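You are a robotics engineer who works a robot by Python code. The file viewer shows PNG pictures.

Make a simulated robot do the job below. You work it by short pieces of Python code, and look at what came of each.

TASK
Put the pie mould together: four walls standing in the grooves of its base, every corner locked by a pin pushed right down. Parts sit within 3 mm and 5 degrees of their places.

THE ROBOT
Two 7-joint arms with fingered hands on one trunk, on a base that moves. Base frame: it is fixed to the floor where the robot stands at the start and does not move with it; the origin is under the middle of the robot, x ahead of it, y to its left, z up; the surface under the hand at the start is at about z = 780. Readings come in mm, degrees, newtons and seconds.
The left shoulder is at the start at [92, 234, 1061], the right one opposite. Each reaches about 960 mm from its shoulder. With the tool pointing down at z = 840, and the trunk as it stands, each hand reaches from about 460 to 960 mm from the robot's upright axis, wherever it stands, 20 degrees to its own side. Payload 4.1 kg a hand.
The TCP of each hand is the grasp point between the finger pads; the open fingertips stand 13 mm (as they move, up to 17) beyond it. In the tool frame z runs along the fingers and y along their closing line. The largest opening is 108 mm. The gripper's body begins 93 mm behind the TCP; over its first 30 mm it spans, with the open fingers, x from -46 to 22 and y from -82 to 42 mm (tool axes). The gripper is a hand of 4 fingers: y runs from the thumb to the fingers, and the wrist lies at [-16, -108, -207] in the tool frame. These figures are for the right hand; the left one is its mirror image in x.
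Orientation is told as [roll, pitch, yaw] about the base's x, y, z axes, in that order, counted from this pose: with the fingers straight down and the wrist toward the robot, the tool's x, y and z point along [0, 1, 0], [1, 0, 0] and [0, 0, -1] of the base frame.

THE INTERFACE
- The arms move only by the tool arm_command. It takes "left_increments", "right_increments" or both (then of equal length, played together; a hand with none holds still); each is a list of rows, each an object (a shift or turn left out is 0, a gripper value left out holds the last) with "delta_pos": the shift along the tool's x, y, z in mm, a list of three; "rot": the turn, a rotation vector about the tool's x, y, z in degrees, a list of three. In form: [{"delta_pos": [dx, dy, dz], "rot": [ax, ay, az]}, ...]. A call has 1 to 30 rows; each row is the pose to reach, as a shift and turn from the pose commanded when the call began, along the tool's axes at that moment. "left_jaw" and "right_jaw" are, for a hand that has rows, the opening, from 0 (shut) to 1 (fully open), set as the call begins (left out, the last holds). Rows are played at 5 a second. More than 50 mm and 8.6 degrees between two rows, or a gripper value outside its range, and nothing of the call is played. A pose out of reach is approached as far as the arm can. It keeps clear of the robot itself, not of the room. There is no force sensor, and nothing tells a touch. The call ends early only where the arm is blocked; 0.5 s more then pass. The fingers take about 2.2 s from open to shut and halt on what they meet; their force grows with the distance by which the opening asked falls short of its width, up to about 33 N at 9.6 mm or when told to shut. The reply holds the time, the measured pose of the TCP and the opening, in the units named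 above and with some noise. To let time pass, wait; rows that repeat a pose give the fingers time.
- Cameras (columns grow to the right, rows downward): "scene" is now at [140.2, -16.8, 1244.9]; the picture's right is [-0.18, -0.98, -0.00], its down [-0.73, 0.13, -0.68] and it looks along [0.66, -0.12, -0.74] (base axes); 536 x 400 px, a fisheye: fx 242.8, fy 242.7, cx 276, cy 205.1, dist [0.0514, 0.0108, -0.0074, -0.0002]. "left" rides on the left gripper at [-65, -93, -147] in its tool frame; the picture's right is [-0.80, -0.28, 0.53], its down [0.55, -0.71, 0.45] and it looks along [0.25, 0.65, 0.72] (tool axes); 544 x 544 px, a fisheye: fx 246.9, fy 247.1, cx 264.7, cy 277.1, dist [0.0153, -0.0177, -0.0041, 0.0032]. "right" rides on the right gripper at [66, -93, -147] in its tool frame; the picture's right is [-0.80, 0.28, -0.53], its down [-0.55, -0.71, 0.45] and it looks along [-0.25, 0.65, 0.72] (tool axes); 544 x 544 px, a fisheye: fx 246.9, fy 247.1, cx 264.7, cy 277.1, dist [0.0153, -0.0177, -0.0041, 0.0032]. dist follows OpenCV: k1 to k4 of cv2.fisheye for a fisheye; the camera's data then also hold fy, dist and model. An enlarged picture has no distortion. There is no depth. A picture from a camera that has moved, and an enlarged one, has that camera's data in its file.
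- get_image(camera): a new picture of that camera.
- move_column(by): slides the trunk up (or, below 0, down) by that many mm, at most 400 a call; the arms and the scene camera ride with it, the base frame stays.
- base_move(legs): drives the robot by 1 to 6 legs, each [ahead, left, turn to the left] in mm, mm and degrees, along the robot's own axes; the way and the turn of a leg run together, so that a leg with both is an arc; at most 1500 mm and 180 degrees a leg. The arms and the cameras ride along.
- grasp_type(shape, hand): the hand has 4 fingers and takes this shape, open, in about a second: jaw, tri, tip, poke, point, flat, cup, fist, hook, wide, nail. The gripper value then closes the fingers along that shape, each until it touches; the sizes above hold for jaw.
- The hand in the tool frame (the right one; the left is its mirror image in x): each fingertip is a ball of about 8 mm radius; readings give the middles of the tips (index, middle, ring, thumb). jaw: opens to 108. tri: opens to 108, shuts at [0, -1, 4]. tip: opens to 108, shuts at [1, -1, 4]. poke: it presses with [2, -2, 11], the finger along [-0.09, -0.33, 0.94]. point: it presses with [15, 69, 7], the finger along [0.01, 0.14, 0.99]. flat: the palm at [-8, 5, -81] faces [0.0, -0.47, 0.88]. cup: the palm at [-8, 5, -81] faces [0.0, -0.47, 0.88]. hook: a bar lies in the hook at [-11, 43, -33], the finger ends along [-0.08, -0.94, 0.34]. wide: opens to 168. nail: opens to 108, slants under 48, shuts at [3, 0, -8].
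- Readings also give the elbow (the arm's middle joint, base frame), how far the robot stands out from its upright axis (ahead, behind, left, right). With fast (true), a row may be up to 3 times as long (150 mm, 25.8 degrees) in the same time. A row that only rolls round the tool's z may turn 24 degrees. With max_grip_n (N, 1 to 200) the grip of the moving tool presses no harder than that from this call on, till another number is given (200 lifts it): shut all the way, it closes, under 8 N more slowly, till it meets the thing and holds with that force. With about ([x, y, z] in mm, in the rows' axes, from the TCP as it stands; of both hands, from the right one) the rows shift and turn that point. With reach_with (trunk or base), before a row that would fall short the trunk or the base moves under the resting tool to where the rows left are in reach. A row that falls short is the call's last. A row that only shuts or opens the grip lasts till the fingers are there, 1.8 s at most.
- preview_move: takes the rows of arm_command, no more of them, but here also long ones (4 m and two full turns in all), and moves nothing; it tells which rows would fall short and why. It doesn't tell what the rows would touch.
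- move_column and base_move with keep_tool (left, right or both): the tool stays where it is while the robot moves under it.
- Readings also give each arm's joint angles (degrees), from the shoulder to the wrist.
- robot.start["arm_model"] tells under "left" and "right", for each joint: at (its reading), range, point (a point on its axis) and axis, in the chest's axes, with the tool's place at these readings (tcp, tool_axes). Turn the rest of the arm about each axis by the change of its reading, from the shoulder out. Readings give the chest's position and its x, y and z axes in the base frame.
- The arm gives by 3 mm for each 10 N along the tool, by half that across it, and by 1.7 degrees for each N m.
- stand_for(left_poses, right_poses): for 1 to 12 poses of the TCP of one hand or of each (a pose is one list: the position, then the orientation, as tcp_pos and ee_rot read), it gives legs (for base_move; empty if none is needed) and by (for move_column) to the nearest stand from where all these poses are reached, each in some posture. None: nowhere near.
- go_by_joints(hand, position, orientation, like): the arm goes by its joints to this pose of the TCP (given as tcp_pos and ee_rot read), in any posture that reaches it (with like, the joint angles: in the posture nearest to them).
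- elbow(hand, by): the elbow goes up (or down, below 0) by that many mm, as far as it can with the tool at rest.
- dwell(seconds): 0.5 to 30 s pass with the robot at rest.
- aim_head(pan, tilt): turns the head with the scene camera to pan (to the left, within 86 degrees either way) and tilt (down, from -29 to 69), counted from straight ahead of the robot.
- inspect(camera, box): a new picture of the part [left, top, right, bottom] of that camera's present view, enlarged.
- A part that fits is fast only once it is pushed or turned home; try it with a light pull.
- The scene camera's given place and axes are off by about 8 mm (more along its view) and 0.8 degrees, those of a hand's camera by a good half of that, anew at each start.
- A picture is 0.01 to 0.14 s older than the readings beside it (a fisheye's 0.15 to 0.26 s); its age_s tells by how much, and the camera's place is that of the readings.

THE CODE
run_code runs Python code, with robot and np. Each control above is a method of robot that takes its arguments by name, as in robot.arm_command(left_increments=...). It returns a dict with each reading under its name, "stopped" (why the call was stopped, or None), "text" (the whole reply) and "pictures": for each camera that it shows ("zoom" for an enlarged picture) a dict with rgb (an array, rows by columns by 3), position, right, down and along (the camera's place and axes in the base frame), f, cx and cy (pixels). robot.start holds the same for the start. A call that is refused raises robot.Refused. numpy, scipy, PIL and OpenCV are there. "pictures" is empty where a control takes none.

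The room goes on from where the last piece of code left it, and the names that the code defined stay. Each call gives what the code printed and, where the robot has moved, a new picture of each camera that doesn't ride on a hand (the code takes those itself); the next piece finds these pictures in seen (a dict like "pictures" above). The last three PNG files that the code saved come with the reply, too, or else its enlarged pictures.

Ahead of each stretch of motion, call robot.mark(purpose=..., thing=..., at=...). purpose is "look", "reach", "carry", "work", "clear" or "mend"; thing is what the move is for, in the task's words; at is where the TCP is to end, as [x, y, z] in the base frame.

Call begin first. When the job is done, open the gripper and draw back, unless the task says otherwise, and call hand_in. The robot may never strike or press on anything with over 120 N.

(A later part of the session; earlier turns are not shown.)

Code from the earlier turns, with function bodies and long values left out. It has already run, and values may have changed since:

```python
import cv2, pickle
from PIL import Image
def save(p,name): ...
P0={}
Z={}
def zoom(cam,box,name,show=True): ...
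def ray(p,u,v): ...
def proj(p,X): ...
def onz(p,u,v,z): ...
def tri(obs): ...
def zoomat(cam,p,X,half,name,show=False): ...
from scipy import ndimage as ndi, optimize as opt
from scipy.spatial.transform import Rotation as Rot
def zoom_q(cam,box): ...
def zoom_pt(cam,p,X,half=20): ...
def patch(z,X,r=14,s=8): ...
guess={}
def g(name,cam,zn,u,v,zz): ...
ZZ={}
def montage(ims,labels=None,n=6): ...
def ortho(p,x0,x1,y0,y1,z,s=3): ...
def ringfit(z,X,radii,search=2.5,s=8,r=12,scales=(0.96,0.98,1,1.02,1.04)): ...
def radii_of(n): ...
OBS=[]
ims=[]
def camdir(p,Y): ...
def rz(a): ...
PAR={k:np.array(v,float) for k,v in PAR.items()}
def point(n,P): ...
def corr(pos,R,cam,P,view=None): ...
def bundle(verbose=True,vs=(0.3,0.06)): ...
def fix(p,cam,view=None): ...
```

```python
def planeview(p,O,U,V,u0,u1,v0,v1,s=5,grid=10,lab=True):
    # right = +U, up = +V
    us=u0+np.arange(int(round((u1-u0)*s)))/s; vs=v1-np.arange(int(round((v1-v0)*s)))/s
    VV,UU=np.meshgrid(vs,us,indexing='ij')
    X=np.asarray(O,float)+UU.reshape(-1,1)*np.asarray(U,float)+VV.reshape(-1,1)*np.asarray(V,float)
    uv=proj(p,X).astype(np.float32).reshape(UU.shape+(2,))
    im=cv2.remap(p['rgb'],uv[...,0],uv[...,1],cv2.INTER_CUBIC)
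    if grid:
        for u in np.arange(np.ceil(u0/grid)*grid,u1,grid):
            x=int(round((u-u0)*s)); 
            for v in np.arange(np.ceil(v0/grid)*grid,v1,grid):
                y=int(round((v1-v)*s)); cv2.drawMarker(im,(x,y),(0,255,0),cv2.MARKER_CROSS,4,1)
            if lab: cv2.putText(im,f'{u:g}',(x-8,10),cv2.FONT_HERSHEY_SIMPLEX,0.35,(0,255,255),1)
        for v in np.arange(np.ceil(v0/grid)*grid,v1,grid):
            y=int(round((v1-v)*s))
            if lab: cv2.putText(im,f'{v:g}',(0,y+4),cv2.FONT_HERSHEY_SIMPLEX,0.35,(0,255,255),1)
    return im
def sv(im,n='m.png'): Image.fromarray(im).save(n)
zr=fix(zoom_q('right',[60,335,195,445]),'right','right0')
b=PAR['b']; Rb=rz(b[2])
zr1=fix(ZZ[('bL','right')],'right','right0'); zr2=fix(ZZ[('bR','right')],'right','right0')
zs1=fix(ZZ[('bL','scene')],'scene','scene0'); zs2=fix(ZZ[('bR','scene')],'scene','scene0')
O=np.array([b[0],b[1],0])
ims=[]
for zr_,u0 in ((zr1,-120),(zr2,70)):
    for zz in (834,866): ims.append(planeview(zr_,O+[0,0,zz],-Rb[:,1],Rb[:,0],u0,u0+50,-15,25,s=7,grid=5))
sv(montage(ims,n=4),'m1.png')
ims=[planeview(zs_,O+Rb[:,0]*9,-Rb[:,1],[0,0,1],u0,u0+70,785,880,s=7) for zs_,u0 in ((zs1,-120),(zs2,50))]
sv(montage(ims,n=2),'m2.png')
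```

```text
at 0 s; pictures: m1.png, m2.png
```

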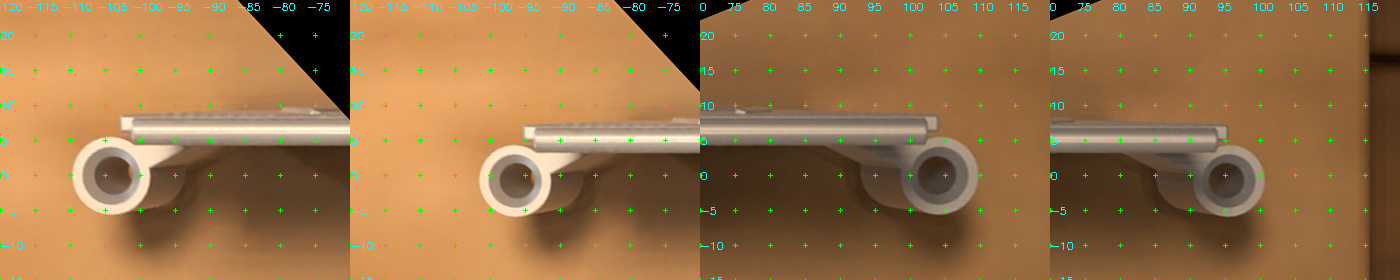

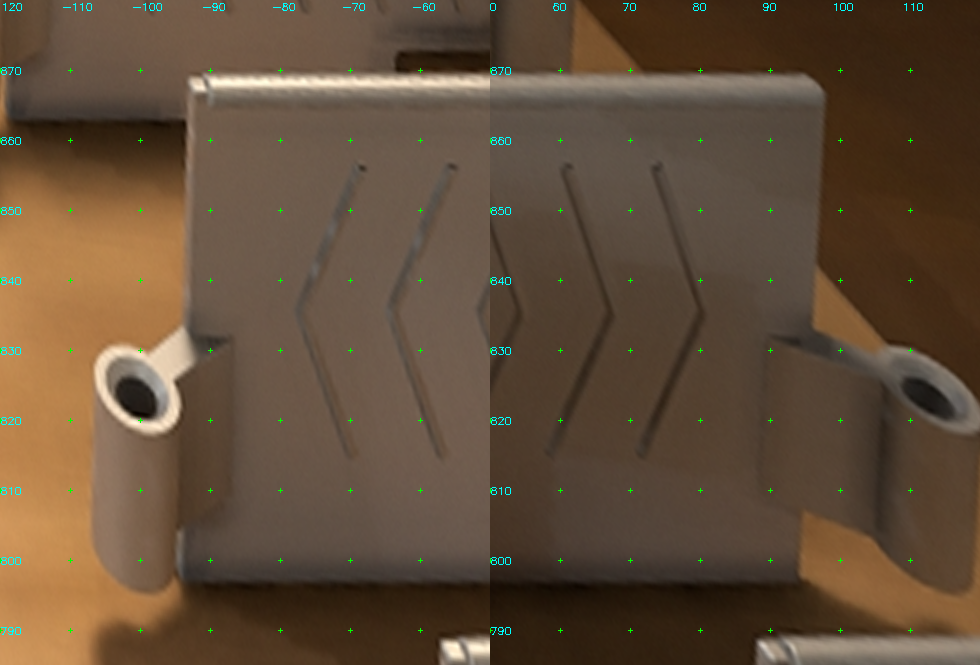

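```python
def tri3(lst):
    return tri([(p,*proj(p,X)[0]) for p,X in lst])
def loc(X,O,R): return R.T@(X-O)
for (pr,u,v),(ps,u2,z2) in (((zr1,-95,6.3),(zs1,-92.3,867.7)),((zr2,95,6.4),(zs2,96.3,868))):
    X,e=tri3([(pr,O+[0,0,866]-Rb[:,1]*u+Rb[:,0]*v),(ps,O+Rb[:,0]*9-Rb[:,1]*u2+[0,0,z2])]); print(loc(X,O,Rb),e)
B=PAR['base']; RB=rz(B[2]); OB=np.array([B[0],B[1],0])
ims=[]
for n,cam,u0,v0 in (('FL','left',-118,5),('NL','left',-118,-55),('FR','right',58,5),('FR','left',58,5)):
    z_=fix(zoom_pt(cam,P0[cam],OB+[0,0,805]-RB[:,1]*(u0+30)+RB[:,0]*(v0+25),25),cam,cam+'0')
    ims.append(planeview(z_,OB+[0,0,808],-RB[:,1],RB[:,0],u0,u0+60,v0,v0+52,s=10,grid=5))
sv(montage(ims,n=2),'m1.png')
zs3=fix(Z['S_b1'],'scene','scene0'); zs4=fix(Z['S_b2'],'scene','scene0')
ims=[planeview(zs_,OB+RB[:,0]*xx,-RB[:,1],[0,0,1],u0,u0+60,780,830,s=10,grid=5) for xx in (-44.6,-38) for zs_,u0 in ((zs3,-120),(zs4,60))]
sv(montage(ims,n=2),'m2.png')
```

```text
[  6.   93.7 870.6] [0.2, 0.2]
[  6.2 -93.8 870.6] [0.0, 0.0]
at 0 s; pictures: m1.png, m2.png
```

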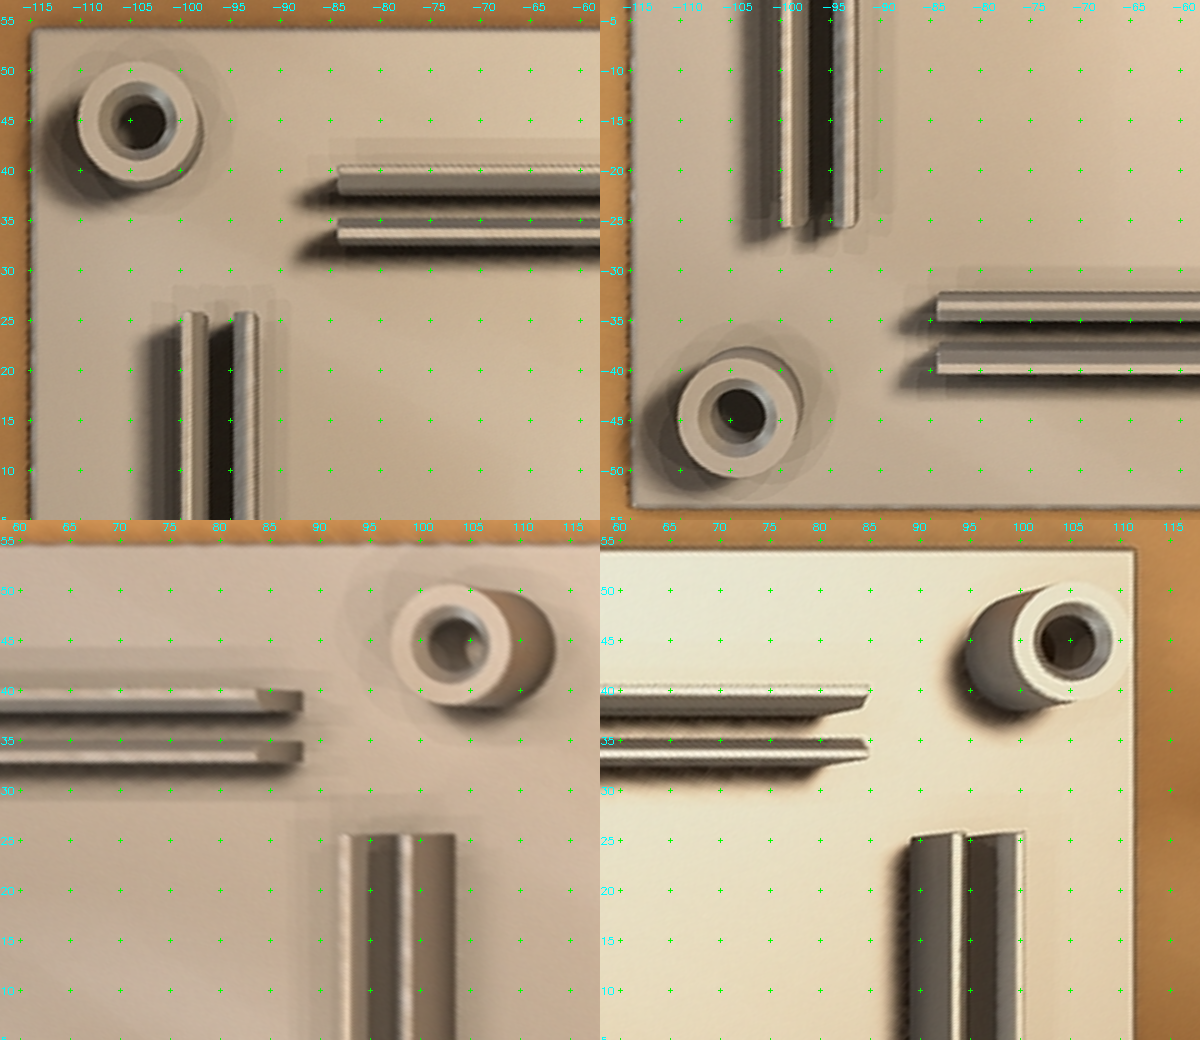

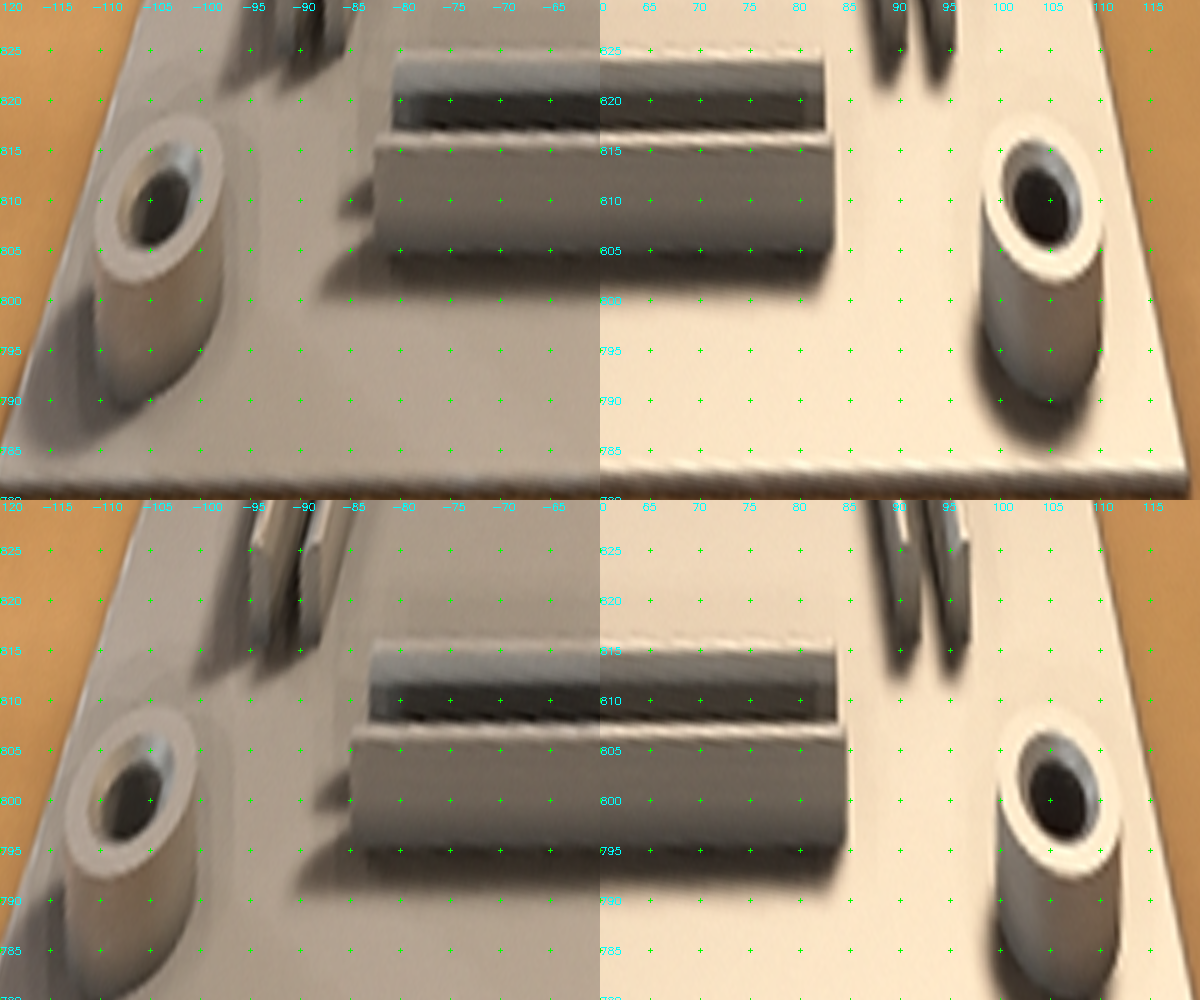

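```python
R0=np.array([[0,1,0],[1,0,0],[0,0,-1]],float).T
def Rof(rpy): return Rot.from_euler('xyz',rpy,degrees=True).as_matrix()@R0
def rpyof(R): return Rot.from_matrix(R@R0.T).as_euler('xyz',degrees=True)
AM=robot.start['arm_model']
def fk(hand,q,chest=None):
    m=AM[hand]; R=np.eye(3); t=np.zeros(3); pts=[]
    for i in range(7):
        p=np.array(m['point'][i]); a=np.array(m['axis'][i]); a=a/np.linalg.norm(a)
        pts.append(R@p+t)
        Ri=Rot.from_rotvec(a*np.radians(q[i]-m['at'][i])).as_matrix()
        t=R@(p-Ri@p)+t; R=R@Ri
    tcp=R@np.array(m['tcp'])+t; A=R@np.array(m['tool_axes']).T
    C=np.array(robot.start['chest axes']).T; c=np.array(robot.start['chest position']) if chest is None else np.array(chest)
    return C@tcp+c, C@A, [C@p+c for p in pts]
print(fk('right',AM['right']['at'])[:2])
def ik(hand,pos,R,q0,chest=None,w=0.02):
    rg=np.array(AM[hand]['range'])
    def res(q):
        p,A,_=fk(hand,q,chest)
        return np.r_[p-pos,Rot.from_matrix(A@R.T).as_rotvec()*300,w*(q-q0)]
    s=opt.least_squares(res,np.clip(q0,rg[:,0]+1.1,rg[:,1]-1.1),bounds=(rg[:,0]+1,rg[:,1]-1))
    return s.x,np.linalg.norm(s.fun[:6])
ST=robot.start
def rows_abs(hand,poses,base=None):
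    p0,R_=base if base is not None else (np.array(ST[hand+'_tcp_pos']),Rof(ST[hand+'_ee_rot']))
    return [dict(delta_pos=(R_.T@(np.array(p)-p0)).tolist(),rot=np.degrees(Rot.from_matrix(R_.T@R).as_rotvec()).tolist()) for p,R in poses]
def prev(hand,lst):
    try:
        r=robot.preview_move(**{hand+'_increments':rows_abs(hand,[(p,Rof(e)) for p,e in lst])})
        return r['text']
    except robot.Refused as ex: return 'REF '+str(ex)
print(1,prev('right',[([527,-298,930],[0,0,-3]),([527,-298,855],[0,0,-3]),([527,-298,950],[0,0,-3]),([459,-7,950],[0,0,-3]),([459,-7,855],[0,0,-3])]))
print(2,prev('right',[([527,-298,930],[0,0,-3]),([527,-298,855],[0,0,-3]),([527,-298,950],[0,0,-3]),([530,-150,950],[0,0,87]),([532,-10,950],[0,0,177]),([532,-10,855],[0,0,177])]))
print(3,prev('right',[([560,-300,1000],[0,0,87]),([527,-298,930],[0,0,177]),([527,-298,855],[0,0,177]),([527,-298,950],[0,0,177]),([530,-150,950],[0,0,87]),([532,-10,950],[0,0,-3]),([532,-10,855],[0,0,-3])]))
print(4,prev('right',[([560,-300,1000],[0,0,-93]),([527,-298,930],[0,0,177]),([527,-298,855],[0,0,177]),([527,-298,950],[0,0,177]),([530,-150,950],[0,0,-93]),([532,-10,950],[0,0,-3]),([532,-10,855],[0,0,-3])]))
```

```text
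(array([ 598. , -354.2, 1098.1]), array([[-0.,  1.,  0.],
       [ 1.,  0.,  0.],
       [ 0.,  0., -1.]]))
1 every row is in reach
right fingertips at the last pose, as now bent (base frame): [[519.0, -1.0, 851.0], [519.0, -20.0, 851.0], [518.0, -38.0, 855.0], [396.0, -11.0, 853.0]]
2 right hand would fall short: row 4, 5, 6 (row 4: joint 7 at its end (1 is at the shoulder); short by 73.0 mm and 45.0 degrees; another posture of the arm reaches the last pose; with reach_with the robot looks for a place from which the rows are in reach)
right fingertips at the last pose, as now bent (base frame): [[469.0, -16.0, 851.0], [469.0, 4.0, 851.0], [470.0, 21.0, 855.0], [592.0, -6.0, 853.0]]
3 right hand would fall short: row 1, 2, 3, 4, 5, 6 (row 1: joint 7 at its end (1 is at the shoulder); short by 88.0 mm and 64.0 degrees; another posture of the arm reaches the last pose; with reach_with the robot looks for a place from which the rows are in reach)
right fingertips at the last pose, as now bent (base frame): [[592.0, -4.0, 851.0], [592.0, -23.0, 851.0], [591.0, -41.0, 855.0], [469.0, -14.0, 853.0]]
4 right hand would fall short: row 2, 3, 4, 5 (row 2: joint 7 at its end (1 is at the shoulder); short by 43.0 mm and 148.0 degrees; another posture of the arm reaches the last pose; with reach_with the robot looks for a place from which the rows are in reach)
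right fingertips at the last pose, as now bent (base frame): [[592.0, -4.0, 851.0], [592.0, -23.0, 851.0], [591.0, -41.0, 855.0], [469.0, -14.0, 853.0]]
at 0 s; pictures: scene
```

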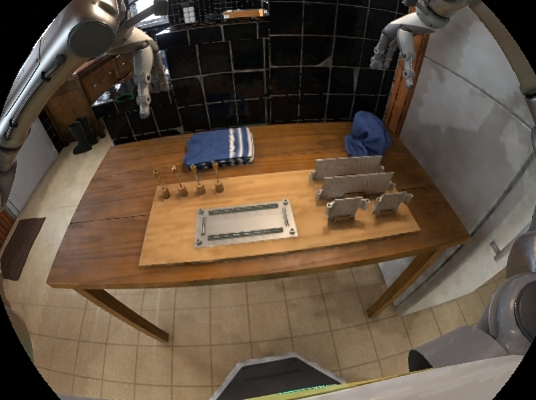

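```python
def path_ik(hand,q0,lst,n=8,chest=None,pr=True):
    q=np.array(q0,float); p0,A0,_=fk(hand,q,chest)
    out=[]
    for p,e in lst:
        p=np.array(p,float); A=Rof(e); rv=Rot.from_matrix(A@A0.T).as_rotvec(); me=0
        for k in range(1,n+1):
            q,err=ik(hand,p0+(p-p0)*k/n,Rot.from_rotvec(rv*k/n).as_matrix()@A0,q,chest); me=max(me,err)
        if pr: print('  ',p,e,q.round(0),'err',round(me,1),'elbow',fk(hand,q,chest)[2][3].round(0))
        p0,A0=p,A; out.append((q,me))
    return out
qR=np.array(AM['right']['at']); qL=np.array(AM['left']['at'])
qR2=qR.copy(); qR2[4]+=180; qR2[5]*=-1; qR2[6]+=180
print(fk('right',qR2)[:2])
print('R now, neg yaw')
path_ik('right',qR,[([527,-298,855],[0,0,-3]),([527,-298,950],[0,0,-3]),([530,-150,950],[0,0,-48]),([530,-150,950],[0,0,-93]),([530,-80,950],[0,0,-138]),([532,-10,950],[0,0,177]),([532,-10,855],[0,0,177])])
print('R flipped, pos yaw')
path_ik('right',qR2,[([527,-298,855],[0,0,-3]),([527,-298,950],[0,0,-3]),([530,-150,950],[0,0,42]),([530,-150,950],[0,0,87]),([530,-80,950],[0,0,132]),([532,-10,950],[0,0,177]),([532,-10,855],[0,0,177])])
print('R flipped, pos yaw, pick at 177')
path_ik('right',qR2,[([597,-301,1000],[0,0,87]),([597,-301,950],[0,0,177]),([597,-301,855],[0,0,177]),([597,-301,950],[0,0,177]),([530,-150,950],[0,0,87]),([532,-10,950],[0,0,-3]),([532,-10,855],[0,0,-3])])
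print('L now, neg yaw')
path_ik('left',qL,[([527,-298,950],[0,0,-3]),([527,-298,855],[0,0,-3]),([527,-298,950],[0,0,-3]),([530,-150,950],[0,0,-48]),([530,-150,950],[0,0,-93]),([530,-80,950],[0,0,-138]),([532,-10,950],[0,0,177]),([532,-10,855],[0,0,177])]);
```

```text
(array([ 648.4, -468.1, 1136.2]), array([[-0.,  1.,  0.],
       [ 1.,  0.,  0.],
       [ 0.,  0., -1.]]))
R now, neg yaw
   [ 527. -298.  855.] [0, 0, -3] [  46.   80.  -34.  124. -117.   78. -123.] err 0.0 elbow [ 241. -589. 1041.]
   [ 527. -298.  950.] [0, 0, -3] [  56.   82.  -30.  121. -106.   86. -127.] err 0.0 elbow [ 250. -584. 1080.]
   [ 530. -150.  950.] [0, 0, -48] [  96.   53.  -70.  113. -104.  114.  -59.] err 0.0 elbow [ 417. -411. 1168.]
   [ 530. -150.  950.] [0, 0, -93] [108.  47. -92.  96. -80. 114. -22.] err 0.0 elbow [ 424. -352. 1221.]
   [530. -80. 950.] [0, 0, -138] [108.  36. -99.  77. -54. 113.  15.] err 0.0 elbow [ 447. -287. 1206.]
   [532. -10. 950.] [0, 0, 177] [ 106.   34. -100.   70.  -33.   99.   53.] err 0.0 elbow [ 455. -276. 1187.]
   [532. -10. 855.] [0, 0, 177] [  99.   31. -103.   71.  -38.   92.   51.] err 0.0 elbow [ 468. -275. 1138.]
R flipped, pos yaw
   [ 527. -298.  855.] [0, 0, -3] [ 36.  75. -35. 143.  49. -86.  73.] err 0.0 elbow [ 233. -587.  987.]
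   [ 527. -298.  950.] [0, 0, -3] [ 44.  73. -21. 142.  65. -99.  69.] err 0.0 elbow [ 264. -575. 1006.]
   [ 530. -150.  950.] [0, 0, 42] [ 55.  58. -28. 137.  75. -88.  38.] err 0.0 elbow [ 351. -508.  979.]
   [ 530. -150.  950.] [0, 0, 87] [ 56.  54. -22. 122. 103. -89. -12.] err 0.0 elbow [ 366. -490.  971.]
   [530. -80. 950.] [0, 0, 132] [  67.   38.  -28.  104.  117. -107.  -46.] err 0.0 elbow [ 437. -384.  979.]
   [532. -10. 950.] [0, 0, 177] [  87.   30.  -52.   86.  130. -114.  -87.] err 0.0 elbow [ 473. -288. 1081.]
   [532. -10. 855.] [0, 0, 177] [  79.   28.  -57.   89.  121. -109.  -92.] err 0.0 elbow [ 470. -295. 1023.]
R flipped, pos yaw, pick at 177
   [ 597. -301. 1000.] [0, 0, 87] [ 60.  65. -20.  98. 114. -98. -35.] err 0.0 elbow [ 337. -530. 1032.]
   [ 597. -301.  950.] [0, 0, 177] [ 101.   58.  -90.   80.  136. -114. -132.] err 0.0 elbow [ 396. -433. 1190.]
   [ 597. -301.  855.] [0, 0, 177] [  93.   57.  -92.   82.  131. -105. -134.] err 0.0 elbow [ 408. -437. 1146.]
   [ 597. -301.  950.] [0, 0, 177] [ 101.   58.  -90.   80.  136. -114. -132.] err 0.0 elbow [ 396. -433. 1190.]
   [ 530. -150.  950.] [0, 0, 87] [ 120.   72. -109.  119.  142.  -42.  -42.] err 0.0 elbow [ 306. -480. 1270.]
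   [532. -10. 950.] [0, 0, -3] [ 151.   32. -138.  133.   70.  -34.  132.] err 52.7 elbow [ 283. -208. 1409.]
   [532. -10. 855.] [0, 0, -3] [ 136.   29. -137.  133.   51.  -43.  147.] err 0.0 elbow [ 365. -208. 1343.]
L now, neg yaw
   [ 527. -298.  950.] [0, 0, -3] [  99.   -3.  -65.   85.   55. -103.   98.] err 0.0 elbow [ 435.   59. 1086.]
   [ 527. -298.  855.] [0, 0, -3] [ 92.  -5. -74.  86.  49. -98. 102.] err 0.0 elbow [ 437.   65. 1032.]
   [ 527. -298.  950.] [0, 0, -3] [  99.   -3.  -65.   85.   55. -103.   98.] err 0.0 elbow [ 435.   59. 1086.]
   [ 530. -150.  950.] [0, 0, -48] [ 84.  26. -59. 116.  62. -82.  57.] err 0.0 elbow [ 475.  267. 1050.]
   [ 530. -150.  950.] [0, 0, -93] [ 82.  25. -51. 104.  90. -74.   1.] err 0.0 elbow [ 475.  271. 1039.]
   [530. -80. 950.] [0, 0, -138] [ 81.  24. -43.  91. 115. -96. -50.] err 0.0 elbow [ 475.  265. 1033.]
   [532. -10. 950.] [0, 0, 177] [  91.   27.  -57.   83.  131. -114.  -94.] err 0.0 elbow [ 474.  263. 1101.]
   [532. -10. 855.] [0, 0, 177] [  84.   26.  -61.   86.  123. -109.  -98.] err 0.0 elbow [ 475.  269. 1044.]
at 0 s; pictures: none, as the robot has not moved
```

```python
def prev(hand,lst):
    try:
        r=robot.preview_move(**{hand+'_increments':rows_abs(hand,[(p,Rof(e)) for p,e in lst])})
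        return r['text'].split('\n')[0]
    except robot.Refused as ex: return 'REF '+str(ex)
s1=[([597,-301,930],[0,0,-3]),([597,-301,858],[0,0,-3]),([597,-301,960],[0,0,-3]),([570,-200,960],[0,0,-63]),([550,-100,960],[0,0,-123]),([532,-10,930],[0,0,177]),([532,-10,858],[0,0,177]),([532,-10,930],[0,0,177])]
print(1,prev('right',s1))
s2=s1+[([530,-100,960],[0,0,-123]),([530,-200,960],[0,0,-63]),([527,-298,930],[0,0,-3]),([527,-298,858],[0,0,-3]),([527,-298,960],[0,0,-3]),([459,-7,930],[0,0,-3]),([459,-7,858],[0,0,-3])]
print(2,prev('right',s2))
s3=[([460,-235,930],[0,0,-3]),([460,-235,858],[0,0,-3]),([460,-235,960],[0,0,-3]),([480,-100,960],[0,0,-48]),([500,88,960],[0,0,-93]),([500,88,858],[0,0,-93])]
print(3,prev('right',s3)); print('3L',prev('left',s3))
s4=[([454,-354,930],[0,0,-3]),([454,-354,858],[0,0,-3]),([454,-354,960],[0,0,-3]),([480,-200,960],[0,0,42]),([490,-105,960],[0,0,87]),([490,-105,858],[0,0,87])]
print(4,prev('right',s4))
s5=s1+[([454,-354,930],[0,0,177]),([454,-354,858],[0,0,177]),([454,-354,960],[0,0,177]),([480,-200,960],[0,0,-138]),([490,-105,960],[0,0,-93]),([490,-105,858],[0,0,-93])]
print(5,prev('right',s5))
for nm,xy in (('FL',(545,93)),('NL',(456,98)),('FR',(535,-115)),('NR',(446,-110))):
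    for yaw in (-48,42,-3,-93):
        print(nm,yaw,prev('left',[([620,100,980],[0,0,yaw]),([620,100,880],[0,0,yaw]),([620,100,980],[0,0,yaw]),([*xy,980],[0,0,yaw]),([*xy,880],[0,0,yaw])])[:150])
```

```text
1 right hand would fall short: row 6, 7, 8 (row 6: joint 7 at its end (1 is at the shoulder); short by 38.0 mm and 117.0 degrees; another posture of the arm reaches the last pose; with reach_with the robot looks for a place from which the rows are in reach)
2 right hand would fall short: row 6, 7, 8, 9 (row 6: joint 7 at its end (1 is at the shoulder); short by 38.0 mm and 117.0 degrees; another posture of the arm reaches the last pose; with reach_with the robot looks for a place from which the rows are in reach)
3 right hand would fall short: row 5, 6 (row 5: the arm would meet the other arm; short by 120.0 mm and 29.0 degrees; the last pose is in reach with the trunk moved by 100.0 mm; with reach_with the robot looks for a place from which the rows are in reach)
3L every row is in reach
4 right hand would fall short: row 5, 6 (row 5: joint 7 at its end (1 is at the shoulder); short by 75.0 mm and 35.0 degrees; another posture of the arm reaches the last pose; with reach_with the robot looks for a place from which the rows are in reach)
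5 right hand would fall short: row 6, 7, 8, 9, 10, 11, 12 (row 6: joint 7 at its end (1 is at the shoulder); short by 38.0 mm and 117.0 degrees; another posture of the arm reaches the last pose; with reach_with the robot looks for a place from which the rows are in reach)
FL -48 every row is in reach
FL 42 every row is in reach
FL -3 every row is in reach
FL -93 every row is in reach
NL -48 left hand would fall short: row 4, 5 (row 4: joint 4, 6 at its end (1 is at the shoulder); short by 10.0 mm and 0.0 degrees; another posture of the ar
NL 42 left hand would fall short: row 5 (row 5: the arm would meet the robot's body; short by 48.0 mm and 0.0 degrees; another posture of the arm reaches th
NL -3 left hand would fall short: row 4, 5 (row 4: joint 4, 6 at its end (1 is at the shoulder); short by 43.0 mm and 0.0 degrees; another posture of the ar
NL -93 every row is in reach
FR -48 every row is in reach
FR 42 every row is in reach
FR -3 every row is in reach
FR -93 every row is in reach
NR -48 every row is in reach
NR 42 every row is in reach
NR -3 every row is in reach
NR -93 every row is in reach
at 0 s; pictures: scene
```

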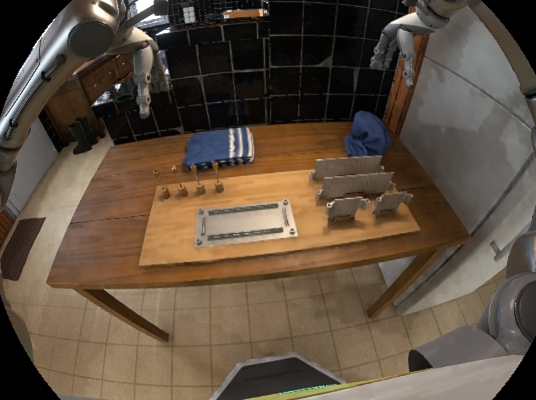

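```python
def rows_abs(hand,poses,base=None):
    p0,R_=base if base is not None else (np.array(ST[hand+'_tcp_pos']),Rof(ST[hand+'_ee_rot']))
    out=[];last=np.zeros(3)
    for p,R in poses:
        rv=np.degrees(Rot.from_matrix(R_.T@R).as_rotvec()); n=np.linalg.norm(rv)
        if n>1e-6:
            c=[rv/n*(n+360*k) for k in (-1,0,1)]; rv=min(c,key=lambda v:np.linalg.norm(v-last))
        last=rv
        out.append(dict(delta_pos=(R_.T@(np.array(p)-p0)).tolist(),rot=rv.tolist()))
    return out
print(1,prev('right',s1)); print(2,prev('right',s2)); print(5,prev('right',s5))
s6=[([527,-298,930],[0,0,-3]),([527,-298,858],[0,0,-3]),([527,-298,960],[0,0,-3]),([530,-200,960],[0,0,-63]),([530,-100,960],[0,0,-123]),([532,-10,930],[0,0,177]),([532,-10,858],[0,0,177])]
print(6,prev('left',s6))
s7=[([597,-301,930],[0,0,-3]),([597,-301,858],[0,0,-3])]+s6[2:]
print(7,prev('left',s7))
s8=[([560,-320,1000],[0,0,-63]),([520,-330,980],[0,0,-123]),([454,-354,930],[0,0,177]),([454,-354,858],[0,0,177]),([454,-354,960],[0,0,177]),([480,-200,960],[0,0,-138]),([490,-105,960],[0,0,-93]),([490,-105,858],[0,0,-93])]
print(8,prev('right',s8))
print(robot.stand_for(right_poses=[[454,-354,858,0,0,-3],[490,-105,858,0,0,87]]))
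```

```text
1 every row is in reach
2 every row is in reach
5 every row is in reach
6 every row is in reach
7 every row is in reach
8 every row is in reach
{'stopped': None, 'text': 'legs: []\nby: 0.0', 'legs': [], 'by': 0.0, 'pictures': {}}
at 0 s; pictures: scene
```

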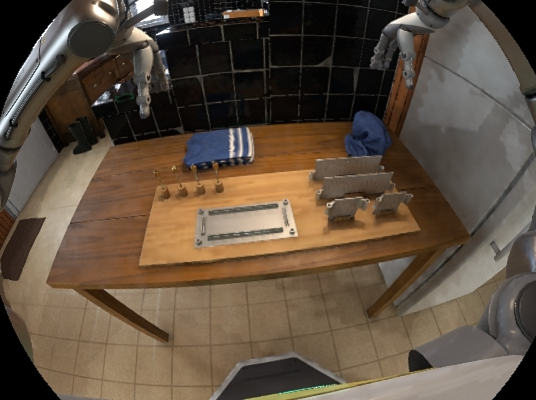

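```python
ST=dict(robot.start)
def upd(r):
    for k,v in r.items():
        if k not in('pictures','text'): ST[k]=v
    return r
def cur(hand): return np.array(ST[hand+'_tcp_pos'],float),Rof(ST[hand+'_ee_rot'])
def dense(hand,wps,blend=30):
    rows=rows_abs(hand,[(p,(Rof(e) if np.ndim(e)==1 else e)) for p,e in wps])
    W=np.array([[0]*6]+[r['delta_pos']+r['rot'] for r in rows],float)
    pts=[W[0]]
    def L(a): return max(np.linalg.norm(a[:3]),np.linalg.norm(a[3:])*4,1e-6)
    for i in range(1,len(W)-1):
        a,b,c=W[i-1],W[i],W[i+1]; bl=blend[i-1] if np.ndim(blend) else blend
        s=b+(a-b)*min(0.5,bl/L(a-b)); e=b+(c-b)*min(0.5,bl/L(c-b))
        pts+=list(np.linspace(pts[-1],s,30)[1:])
        for t in np.linspace(0,1,20)[1:]: pts.append((1-t)**2*s+2*t*(1-t)*b+t*t*e)
    pts+=list(np.linspace(pts[-1],W[-1],30)[1:])
    return np.array(pts)
def timed(pts,v,w,n=None,ramp=2.5):
    d=np.diff(pts,axis=0); c=np.r_[0,np.cumsum(np.maximum(np.linalg.norm(d[:,:3],axis=1)/v,np.linalg.norm(d[:,3:],axis=1)/w)+1e-9)]
    if n is None: n=int(np.ceil(c[-1]+min(ramp,c[-1])))
    n=max(n,1); rp=min(ramp,n/2)
    tt=np.linspace(0,n,n*20+1); vel=np.minimum(1,np.minimum(tt,n-tt)/rp); s=np.r_[0,np.cumsum((vel[1:]+vel[:-1])/2)]; s=s/s[-1]*c[-1]
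    ss=s[20::20]
    return np.array([np.interp(ss,c,pts[:,k]) for k in range(6)]).T
def torows(A): return [dict(delta_pos=[round(float(x),3) for x in a[:3]],rot=[round(float(x),4) for x in a[3:]]) for a in A]
def move(right=None,left=None,v=38,w=8,blend=30,dry=False,hold=0,ramp=2.5,**kw):
    D={h:dense(h,wp,blend) for h,wp in (('right',right),('left',left)) if wp is not None}
    n=max(len(timed(p,v,w,ramp=ramp)) for p in D.values())
    args={}
    for h,p in D.items():
        A=timed(p,v,w,n,ramp); args[h+'_increments']=torows(list(A)+[A[-1]]*hold)
    if dry:
        print(n,'rows:',robot.preview_move(**args)['text']); return
    r=upd(robot.arm_command(**args,**kw))
    print('rows',n,'t',r['time_s'],'stopped',r['stopped'])
    for h in D: print(' ',h,r[h+'_tcp_pos'],r[h+'_ee_rot'],'w',r[h+'_width'],'q',r[h+'_joint angles'])
    return r
a=PAR['a']; ga=np.r_[a[:2],0]+rz(a[2])@[6.9,0,0]
wpR=[([ga[0],ga[1],960],[0,0,a[2]]),([ga[0],ga[1],912],[0,0,a[2]])]
wpL=[([560,250,980],[0,0,-93])]
move(right=wpR,left=wpL,dry=True)
robot.mark(purpose='reach',thing='long wall (far groove)',at=[float(ga[0]),float(ga[1]),860.])
r=upd(robot.grasp_type(shape='tri',hand='right')); print(r['right_fingertips'])
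r=move(right=wpR,left=wpL,right_jaw=0.3)
print(r['text'])
def pic(cam): return robot.get_image(camera=cam)['pictures'][cam]
pr=pic('right'); pl=pic('left'); sv(np.hstack([pl['rgb'],pr['rgb']]))
```

```text
15 rows: every row is in reach
left fingertips at the last pose, as now bent (base frame): [[547.0, 190.0, 976.0], [566.0, 188.0, 976.0], [584.0, 187.0, 980.0], [570.0, 311.0, 977.0]]
right fingertips at the last pose, as now bent (base frame): [[657.0, -295.0, 909.0], [658.0, -314.0, 909.0], [657.0, -332.0, 913.0], [535.0, -305.0, 911.0]]
[[10.5, 60.8, 4.2], [-9.4, 60.9, 4.0], [-26.8, -6.8, -57.7], [-6.9, -60.9, 2.3]]
rows 15 t 5.0 stopped None
  right [596.1, -302.1, 912.9] [-0.1, -0.2, -2.4] w 32.1 q [57.0, 76.3, -35.7, 110.9, -112.2, 81.4, -132.5]
  left [558.4, 250.8, 979.8] [0.2, -0.3, -93.1] w 107.5 q [60.2, 67.1, -24.9, 108.4, 118.7, -90.8, -33.9]
time_s: 5.0
left_tcp_pos: [558.4, 250.8, 979.8]
left_ee_rot: [0.2, -0.3, -93.1]
left_width: 107.5
left_shape: jaw
left_fingertips: [[-9.3, 61.3, 3.8], [10.1, 61.8, 3.5], [28.2, 62.2, -0.1], [6.2, -60.8, 1.9]]
left_joint angles: [60.2, 67.1, -24.9, 108.4, 118.7, -90.8, -33.9]
left_elbow: [322.6, 539.1, 1036.9]
right_tcp_pos: [596.1, -302.1, 912.9]
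right_ee_rot: [-0.1, -0.2, -2.4]
right_width: 32.1
right_shape: tri
right_fingertips: [[9.8, 23.5, 4.9], [-10.8, 23.6, 4.1], [-27.5, -6.1, -58.7], [-1.7, -24.7, 2.5]]
right_joint angles: [57.0, 76.3, -35.7, 110.9, -112.2, 81.4, -132.5]
right_elbow: [280.3, -566.5, 1052.9]
left joints allow a turn about the tool's z of: [140.0, -230.0]
right joints allow a turn about the tool's z of: [320.0, -30.0]
trunk travel left (down, up): [-550.0, 390.0]
robot x, y, heading: [0.2, 1.2, -0.1]
stands out: [660.0, 289.0, 621.0, 646.0]
chest position: [3.7, 0.2, 1039.1]
chest axes: [[1.0, 0.0, -0.0038], [0.0, 1.0, 0.0001], [0.0038, -0.0001, 1.0]]
head pan, tilt: [-10.4, 47.3]
at 5 s; pictures: scene, m.png
```

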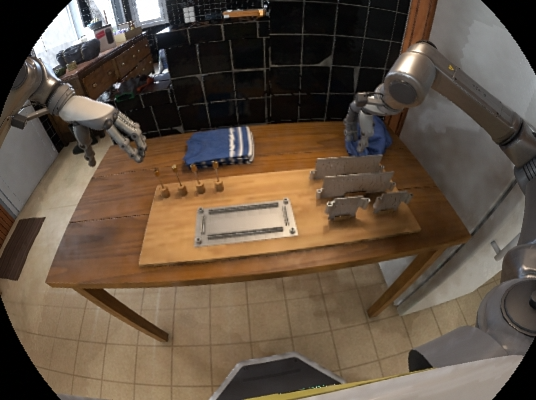

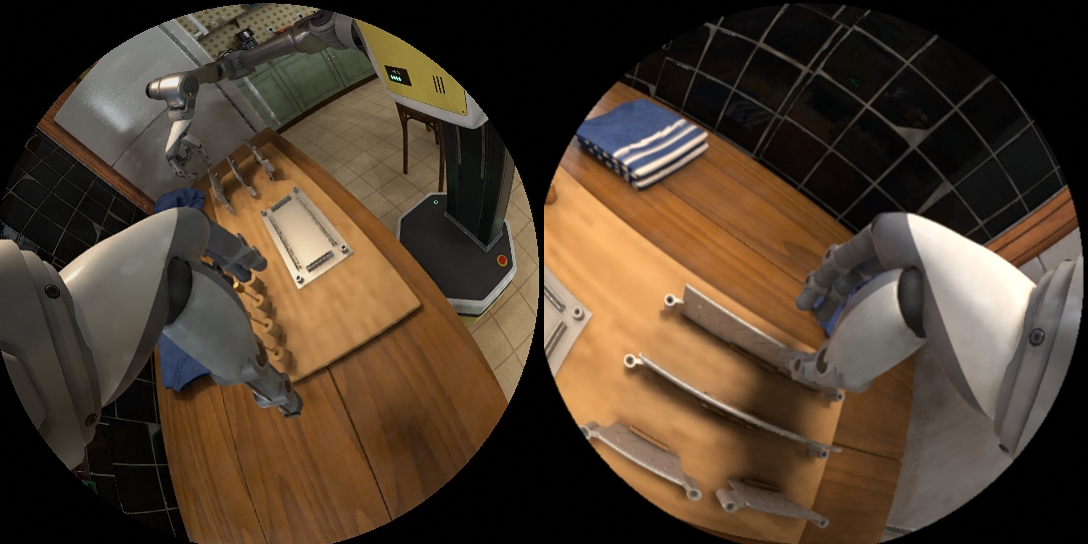

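```python
def radii_of(n): return (6,4) if n[0] in 'FN' else ((4.5,) if n[0]=='p' else (5.5,4))
def measure(cam,p,X,radii,search=3,view=None):
    q=fix(p,cam,view); z=zoom_pt(cam,q,X,max(14,int(247*16/np.linalg.norm(X-q['position']))))
    zq=fix(z,cam,view)
    Y,sc,im=ringfit(zq,np.array(X,float),radii,search=search,scales=(0.97,1,1.03))
    o=dict(cam=cam,pos=np.array(z['position']),R=np.array([z['right'],z['down'],z['along']]),d=camdir(zq,Y))
    return Y,o,im,zq
PEND=[]
def observe(cam,view,names,search=3):
    p=pic(cam); ims=[]
    for n in names:
        X=point(n,PAR); Y,o,im,_=measure(cam,p,X,radii_of(n),search,view)
        o.update(name=n,view=view); PEND.append(o); ims.append((im,f'{len(PEND)-1} {n} {cam}'))
        print(len(PEND)-1,n,cam,np.round(Y-X,1)[:2],end='; ')
    print(); return ims
def showims(L,n=7,name='m.png'): sv(montage([i for i,_ in L],[l for _,l in L],n),name)
def commit(drop=()):
    OBS.extend(o for i,o in enumerate(PEND) if i not in drop); PEND.clear()
L=observe('right','right1',['aL','aR','bL','bR','cL','cR','dL','dR','FR'],5)+observe('left','left1',['FL','FR','NL','NR','aL','bL','cL'],5)+observe('scene','scene1',['FL','NL','FR','NR','aL','bL','bR','cL','dR','p0','p3'])
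showims(L)
```

```text
0 aL right [-1.4 -0.2]; 1 aR right [-1.3  0.8]; 2 bL right [-1.1 -0.2]; 3 bR right [-1.   0.8]; 4 cL right [-0.6 -0.3]; 5 cR right [-0.6  0.3]; 6 dL right [-0.6  0.5]; 7 dR right [-0.6  0.8]; 8 FR right [-1.1 -0.8]; 
9 FL left [-4.9  3.8]; 10 FR left [-1.8  5.2]; 11 NL left [ 4.5 -2.2]; 12 NR left [-2.4  5.2]; 13 aL left [1.1 5.2]; 14 bL left [0.2 5.2]; 15 cL left [3.8 2.3]; 
16 FL scene [-0.1  0.1]; 17 NL scene [-0.1  0. ]; 18 FR scene [0.2 0. ]; 19 NR scene [-0.  0.]; 20 aL scene [0.1 0. ]; 21 bL scene [0.1 0. ]; 22 bR scene [ 0.1 -0.1]; 23 cL scene [0. 0.]; 24 dR scene [ 0.  -0.1]; 25 p0 scene [-0.2  0.2]; 26 p3 scene [0.2 0.3];
at 5 s; pictures: m.png
```

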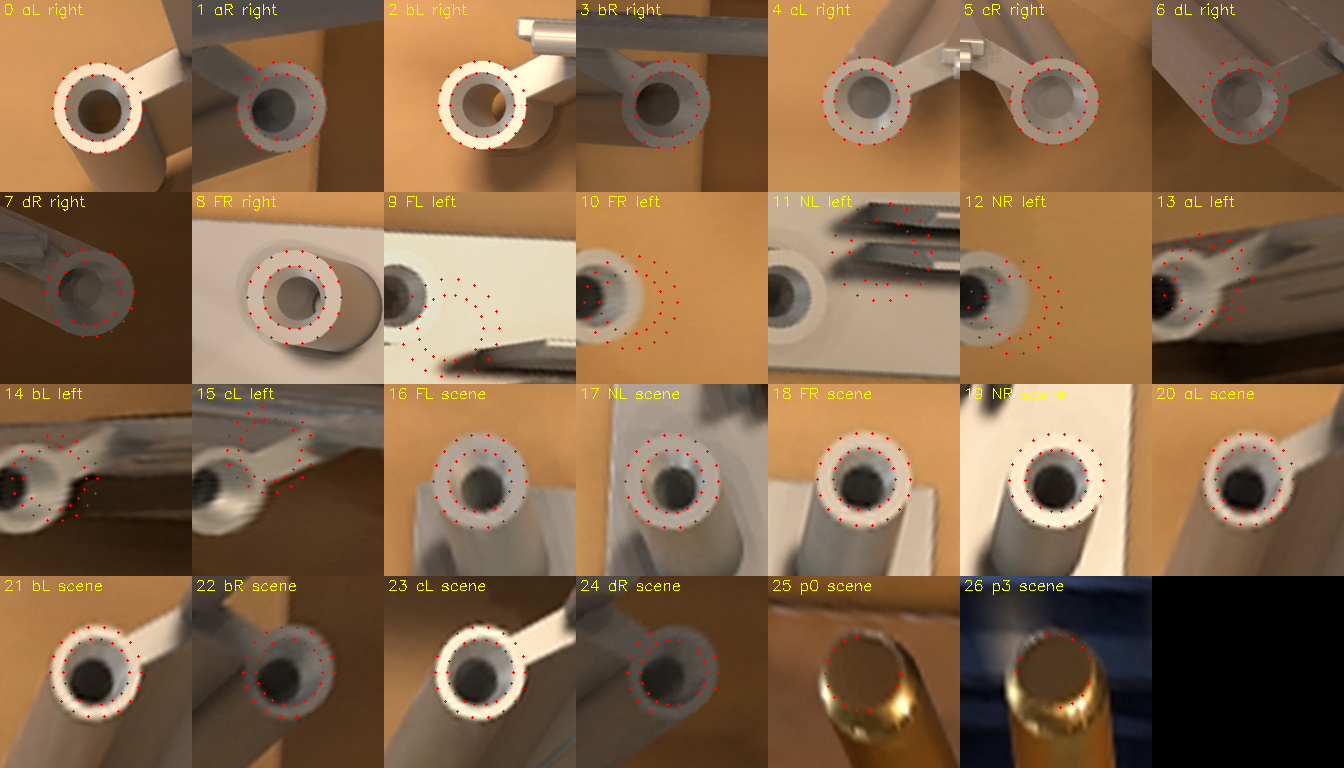

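```python
commit(drop=range(9,16))
def observe(cam,view,names,search=3,off=(0,0,0)):
    p=pic(cam); ims=[]
    for n in names:
        X=point(n,PAR); Y,o,im,_=measure(cam,p,X+np.array(off),radii_of(n),search,view)
        o.update(name=n,view=view); PEND.append(o); ims.append((im,f'{len(PEND)-1} {n} {cam}'))
        print(len(PEND)-1,n,cam,np.round(Y-X,1)[:2],end='; ')
    print(); return ims
L=observe('left','left1',['FL','FR','NL','NR','aL','bL','cL'],3,(-1,9.5,0))
showims(L); commit(); e=bundle(2)
```

```text
0 FL left [-0.9 10.7]; 1 FR left [-1.   9.7]; 2 NL left [-1.  10.6]; 3 NR left [-1.2  9.5]; 4 aL left [-0.8  9.1]; 5 bL left [-1.  9.]; 6 cL left [-1.3  8.5]; 
base [498.59, -4.89, -2.77, 805.19] +- [0.94, 0.83, 0.19, 2.54]
LW [209.97, 89.96] +- [0.51, 0.23]
a [594.41, -299.8, -2.74] +- [1.71, 1.34, 0.2]
b [524.5, -296.44, -2.75] +- [1.72, 1.36, 0.19]
c [454.97, -232.97, -2.75] +- [1.58, 1.29, 0.21]
d [449.25, -352.85, -2.77] +- [1.93, 1.54, 0.22]
zk [828.72, 860.57] +- [2.53, 2.49]
p0 [626.12, 197.68] +- [0.55, 0.54]
p1 [628.52, 149.92] +- [0.57, 0.55]
p2 [622.09, 101.71] +- [0.63, 0.58]
p3 [620.69, 46.56] +- [0.74, 0.65]
zp [883.97] +- [2.51]
cam_scene [-3.14, -0.13, 5.58, -0.63, 0.11, 0.54, -0.0] +- [1.7, 1.91, 2.3, 0.1, 0.14, 0.14, 0.1]
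cam_left [-4.16, 0.7, 1.15, -0.48, 0.21, -0.04, 0.01] +- [1.46, 1.26, 1.88, 0.13, 0.12, 0.15, 0.1]
cam_right [-0.68, -3.2, 7.42, 0.35, 0.09, 0.31, -0.0] +- [1.54, 1.65, 2.27, 0.16, 0.11, 0.15, 0.09]
v_scene0 [-0.02, 0.02, -0.08, -0.0, 0.0, -0.0] +- [0.27, 0.28, 0.24, 0.05, 0.05, 0.04]
v_left0 [-0.04, 0.04, -0.07, -0.01, 0.01, -0.0] +- [0.3, 0.3, 0.3, 0.06, 0.06, 0.05]
v_right0 [0.13, 0.13, -0.1, -0.02, 0.02, -0.02] +- [0.29, 0.29, 0.29, 0.05, 0.05, 0.05]
v_right1 [-0.14, -0.18, 0.13, 0.03, -0.01, 0.04] +- [0.29, 0.29, 0.29, 0.05, 0.05, 0.05]
v_scene1 [0.0, -0.03, 0.09, -0.0, 0.0, 0.01] +- [0.27, 0.28, 0.24, 0.05, 0.05, 0.04]
v_left1 [-0.0, -0.03, 0.07, -0.01, -0.01, 0.0] +- [0.3, 0.3, 0.3, 0.06, 0.06, 0.05]
rms 0.066 worst [('FR', 'right0', np.float64(0.19)), ('p3', 'left0', np.float64(0.17)), ('p2', 'scene0', np.float64(0.16)), ('p2', 'left0', np.float64(0.14)), ('NR', 'right0', np.float64(0.14))]
at 5 s; pictures: m.png
```

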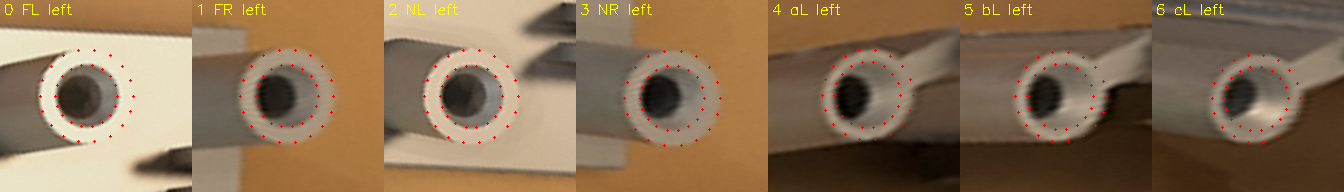

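```python
def tool2base(hand,x): p,R=cur(hand); return p+np.atleast_2d(x)@R.T
def draw_balls(im,z,C,r=8,col=(0,255,0)):
    for c in C:
        d=c-z['position']; d/=np.linalg.norm(d); u=np.cross(d,[0.1,0.2,1]); u/=np.linalg.norm(u); w=np.cross(d,u)
        a=np.linspace(0,2*np.pi,30)
        for x,y in proj(z,c+r*(np.outer(np.cos(a),u)+np.outer(np.sin(a),w))): cv2.circle(im,(int(x),int(y)),1,col,-1)
def draw_poly(im,z,X,col=(255,0,0),step=2.5):
    X=np.array(X,float)
    for a,b in zip(X[:-1],X[1:]):
        for x,y in proj(z,np.linspace(a,b,max(2,int(np.linalg.norm(b-a)/step)))):
            if abs(x)<5000 and abs(y)<5000: cv2.circle(im,(int(round(x)),int(round(y))),0 if im.shape[0]<300 else 1,col,-1)
a=PAR['a']; Ra=rz(a[2]); Oa=np.r_[a[:2],0]; ztop=PAR['zk'][0]+37
tips=tool2base('right',np.array(ST['right_fingertips'])[[0,1,3]])
ims=[]
for cam,view,X,h in (('right','right1',Oa+[0,20,880],85),('scene','scene1',Oa+[0,0,880],42),('left','left1',Oa+[0,0,880],30)):
    q=fix(pic(cam),cam,view); z=fix(zoom_pt(cam,q,X,h),cam,view); im=z['rgb'].copy()
    draw_balls(im,z,tips); draw_poly(im,z,[Oa+Ra@[6.1,s*94.5,ztop] for s in (1,-1)],step=6)
    ims.append(im[:536,:536])
sv(np.hstack(ims))
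```

```text
at 5 s; pictures: m.png
```

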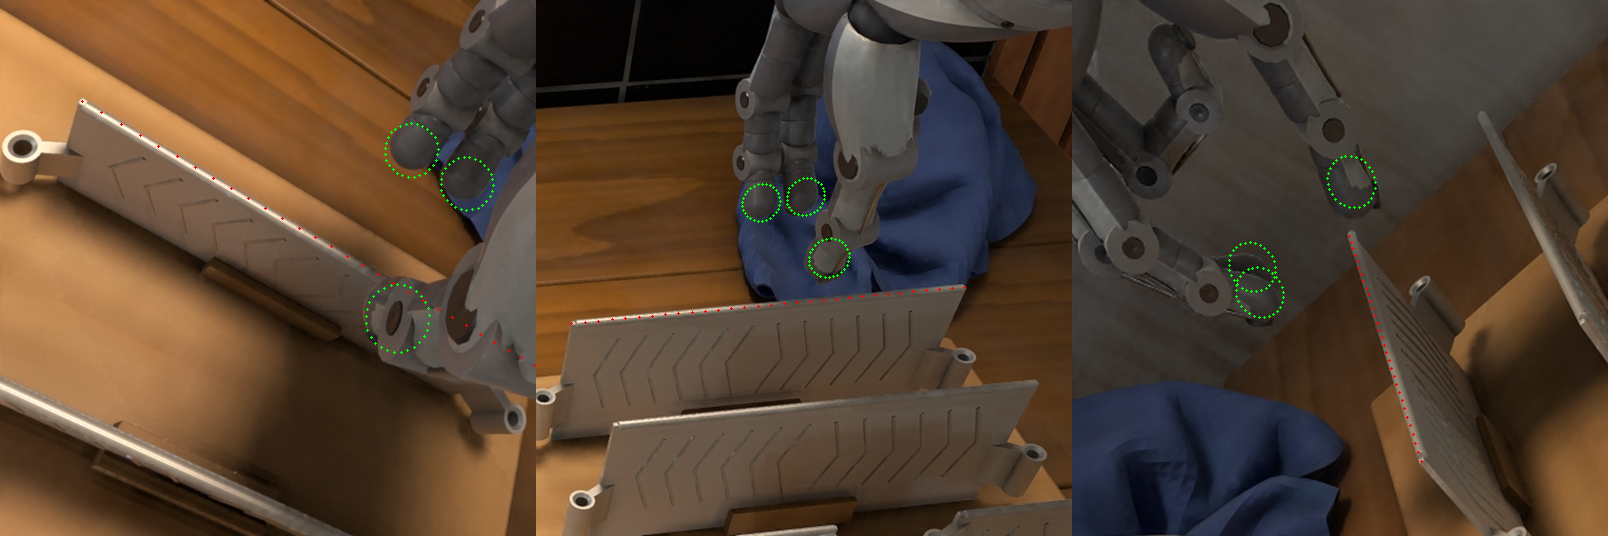

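```python
ga=Oa+Ra@[7.3,0,856]
r=move(right=[(ga,[0,0,a[2]])],v=15)
r=upd(robot.arm_command(right_increments=[dict(delta_pos=[0,0,0])],right_jaw=0,max_grip_n=20))
print(r['time_s'],r['right_tcp_pos'],r['right_ee_rot'],r['right_width'],r['right_fingertips'])
def views(X,hs=(('right',85),('scene',42),('left',35)),draw=None,name='m.png'):
    ims=[];zs={}
    for cam,h in hs:
        q=fix(pic(cam),cam); z=fix(zoom_pt(cam,q,X,h),cam); im=z['rgb'].copy(); zs[cam]=z
        if draw: draw(im,z)
        ims.append(im[:536,:536])
    sv(np.hstack(ims),name); return zs
zs=views(Oa+[0,10,850],draw=lambda im,z:draw_poly(im,z,[Oa+Ra@[6.1,s*94.5,ztop] for s in (1,-1)],step=6))
```

```text
rows 7 t 6.7 stopped None
  right [602.2, -298.0, 855.2] [0.0, 0.2, -2.7] w 32.1 q [52.7, 73.9, -38.5, 111.2, -117.8, 77.3, -130.4]
8.8 [602.4, -297.8, 855.1] [-0.1, 0.1, -2.6] 0.0 [[6.6, 5.6, 4.6], [-12.1, 4.1, 3.8], [-26.5, -7.5, -66.3], [0.3, -7.4, 3.0]]
at 9 s; pictures: scene, m.png
```

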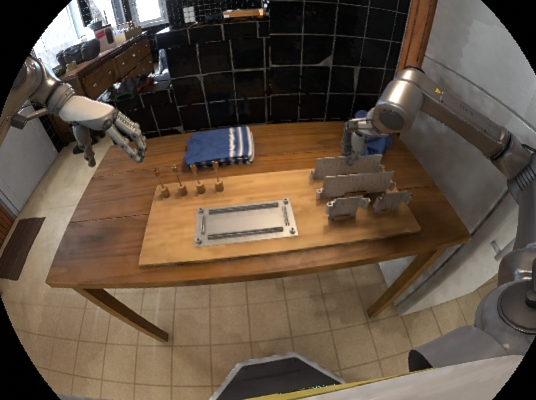

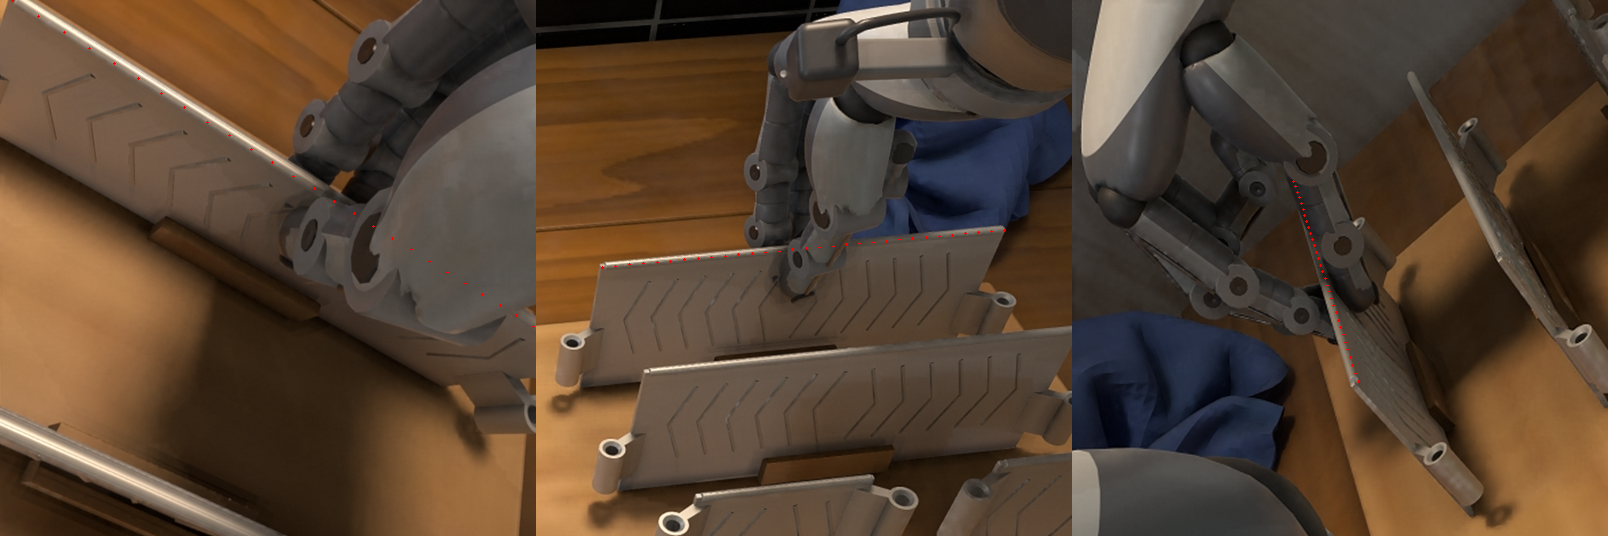

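```python
robot.mark(purpose='carry',thing='long wall (far groove)',at=[535.5,-6.7,858.])
p,R=cur('right')
r=move(right=[(p+[0,0,100],R)],v=22)
print(r['right_fingertips'])
zs=views(Oa+[0,10,930],hs=(('right',120),('scene',50),('left',40)))
```

```text
rows 8 t 10.9 stopped None
  right [599.6, -300.3, 957.2] [-0.1, 0.2, -3.1] w 0.0 q [62.5, 75.8, -35.5, 107.9, -109.2, 85.8, -133.8]
[[10.7, 2.3, 4.3], [-8.7, 5.3, 3.8], [-27.0, -4.4, -71.4], [1.2, -8.3, 2.7]]
at 11 s; pictures: scene, m.png
```

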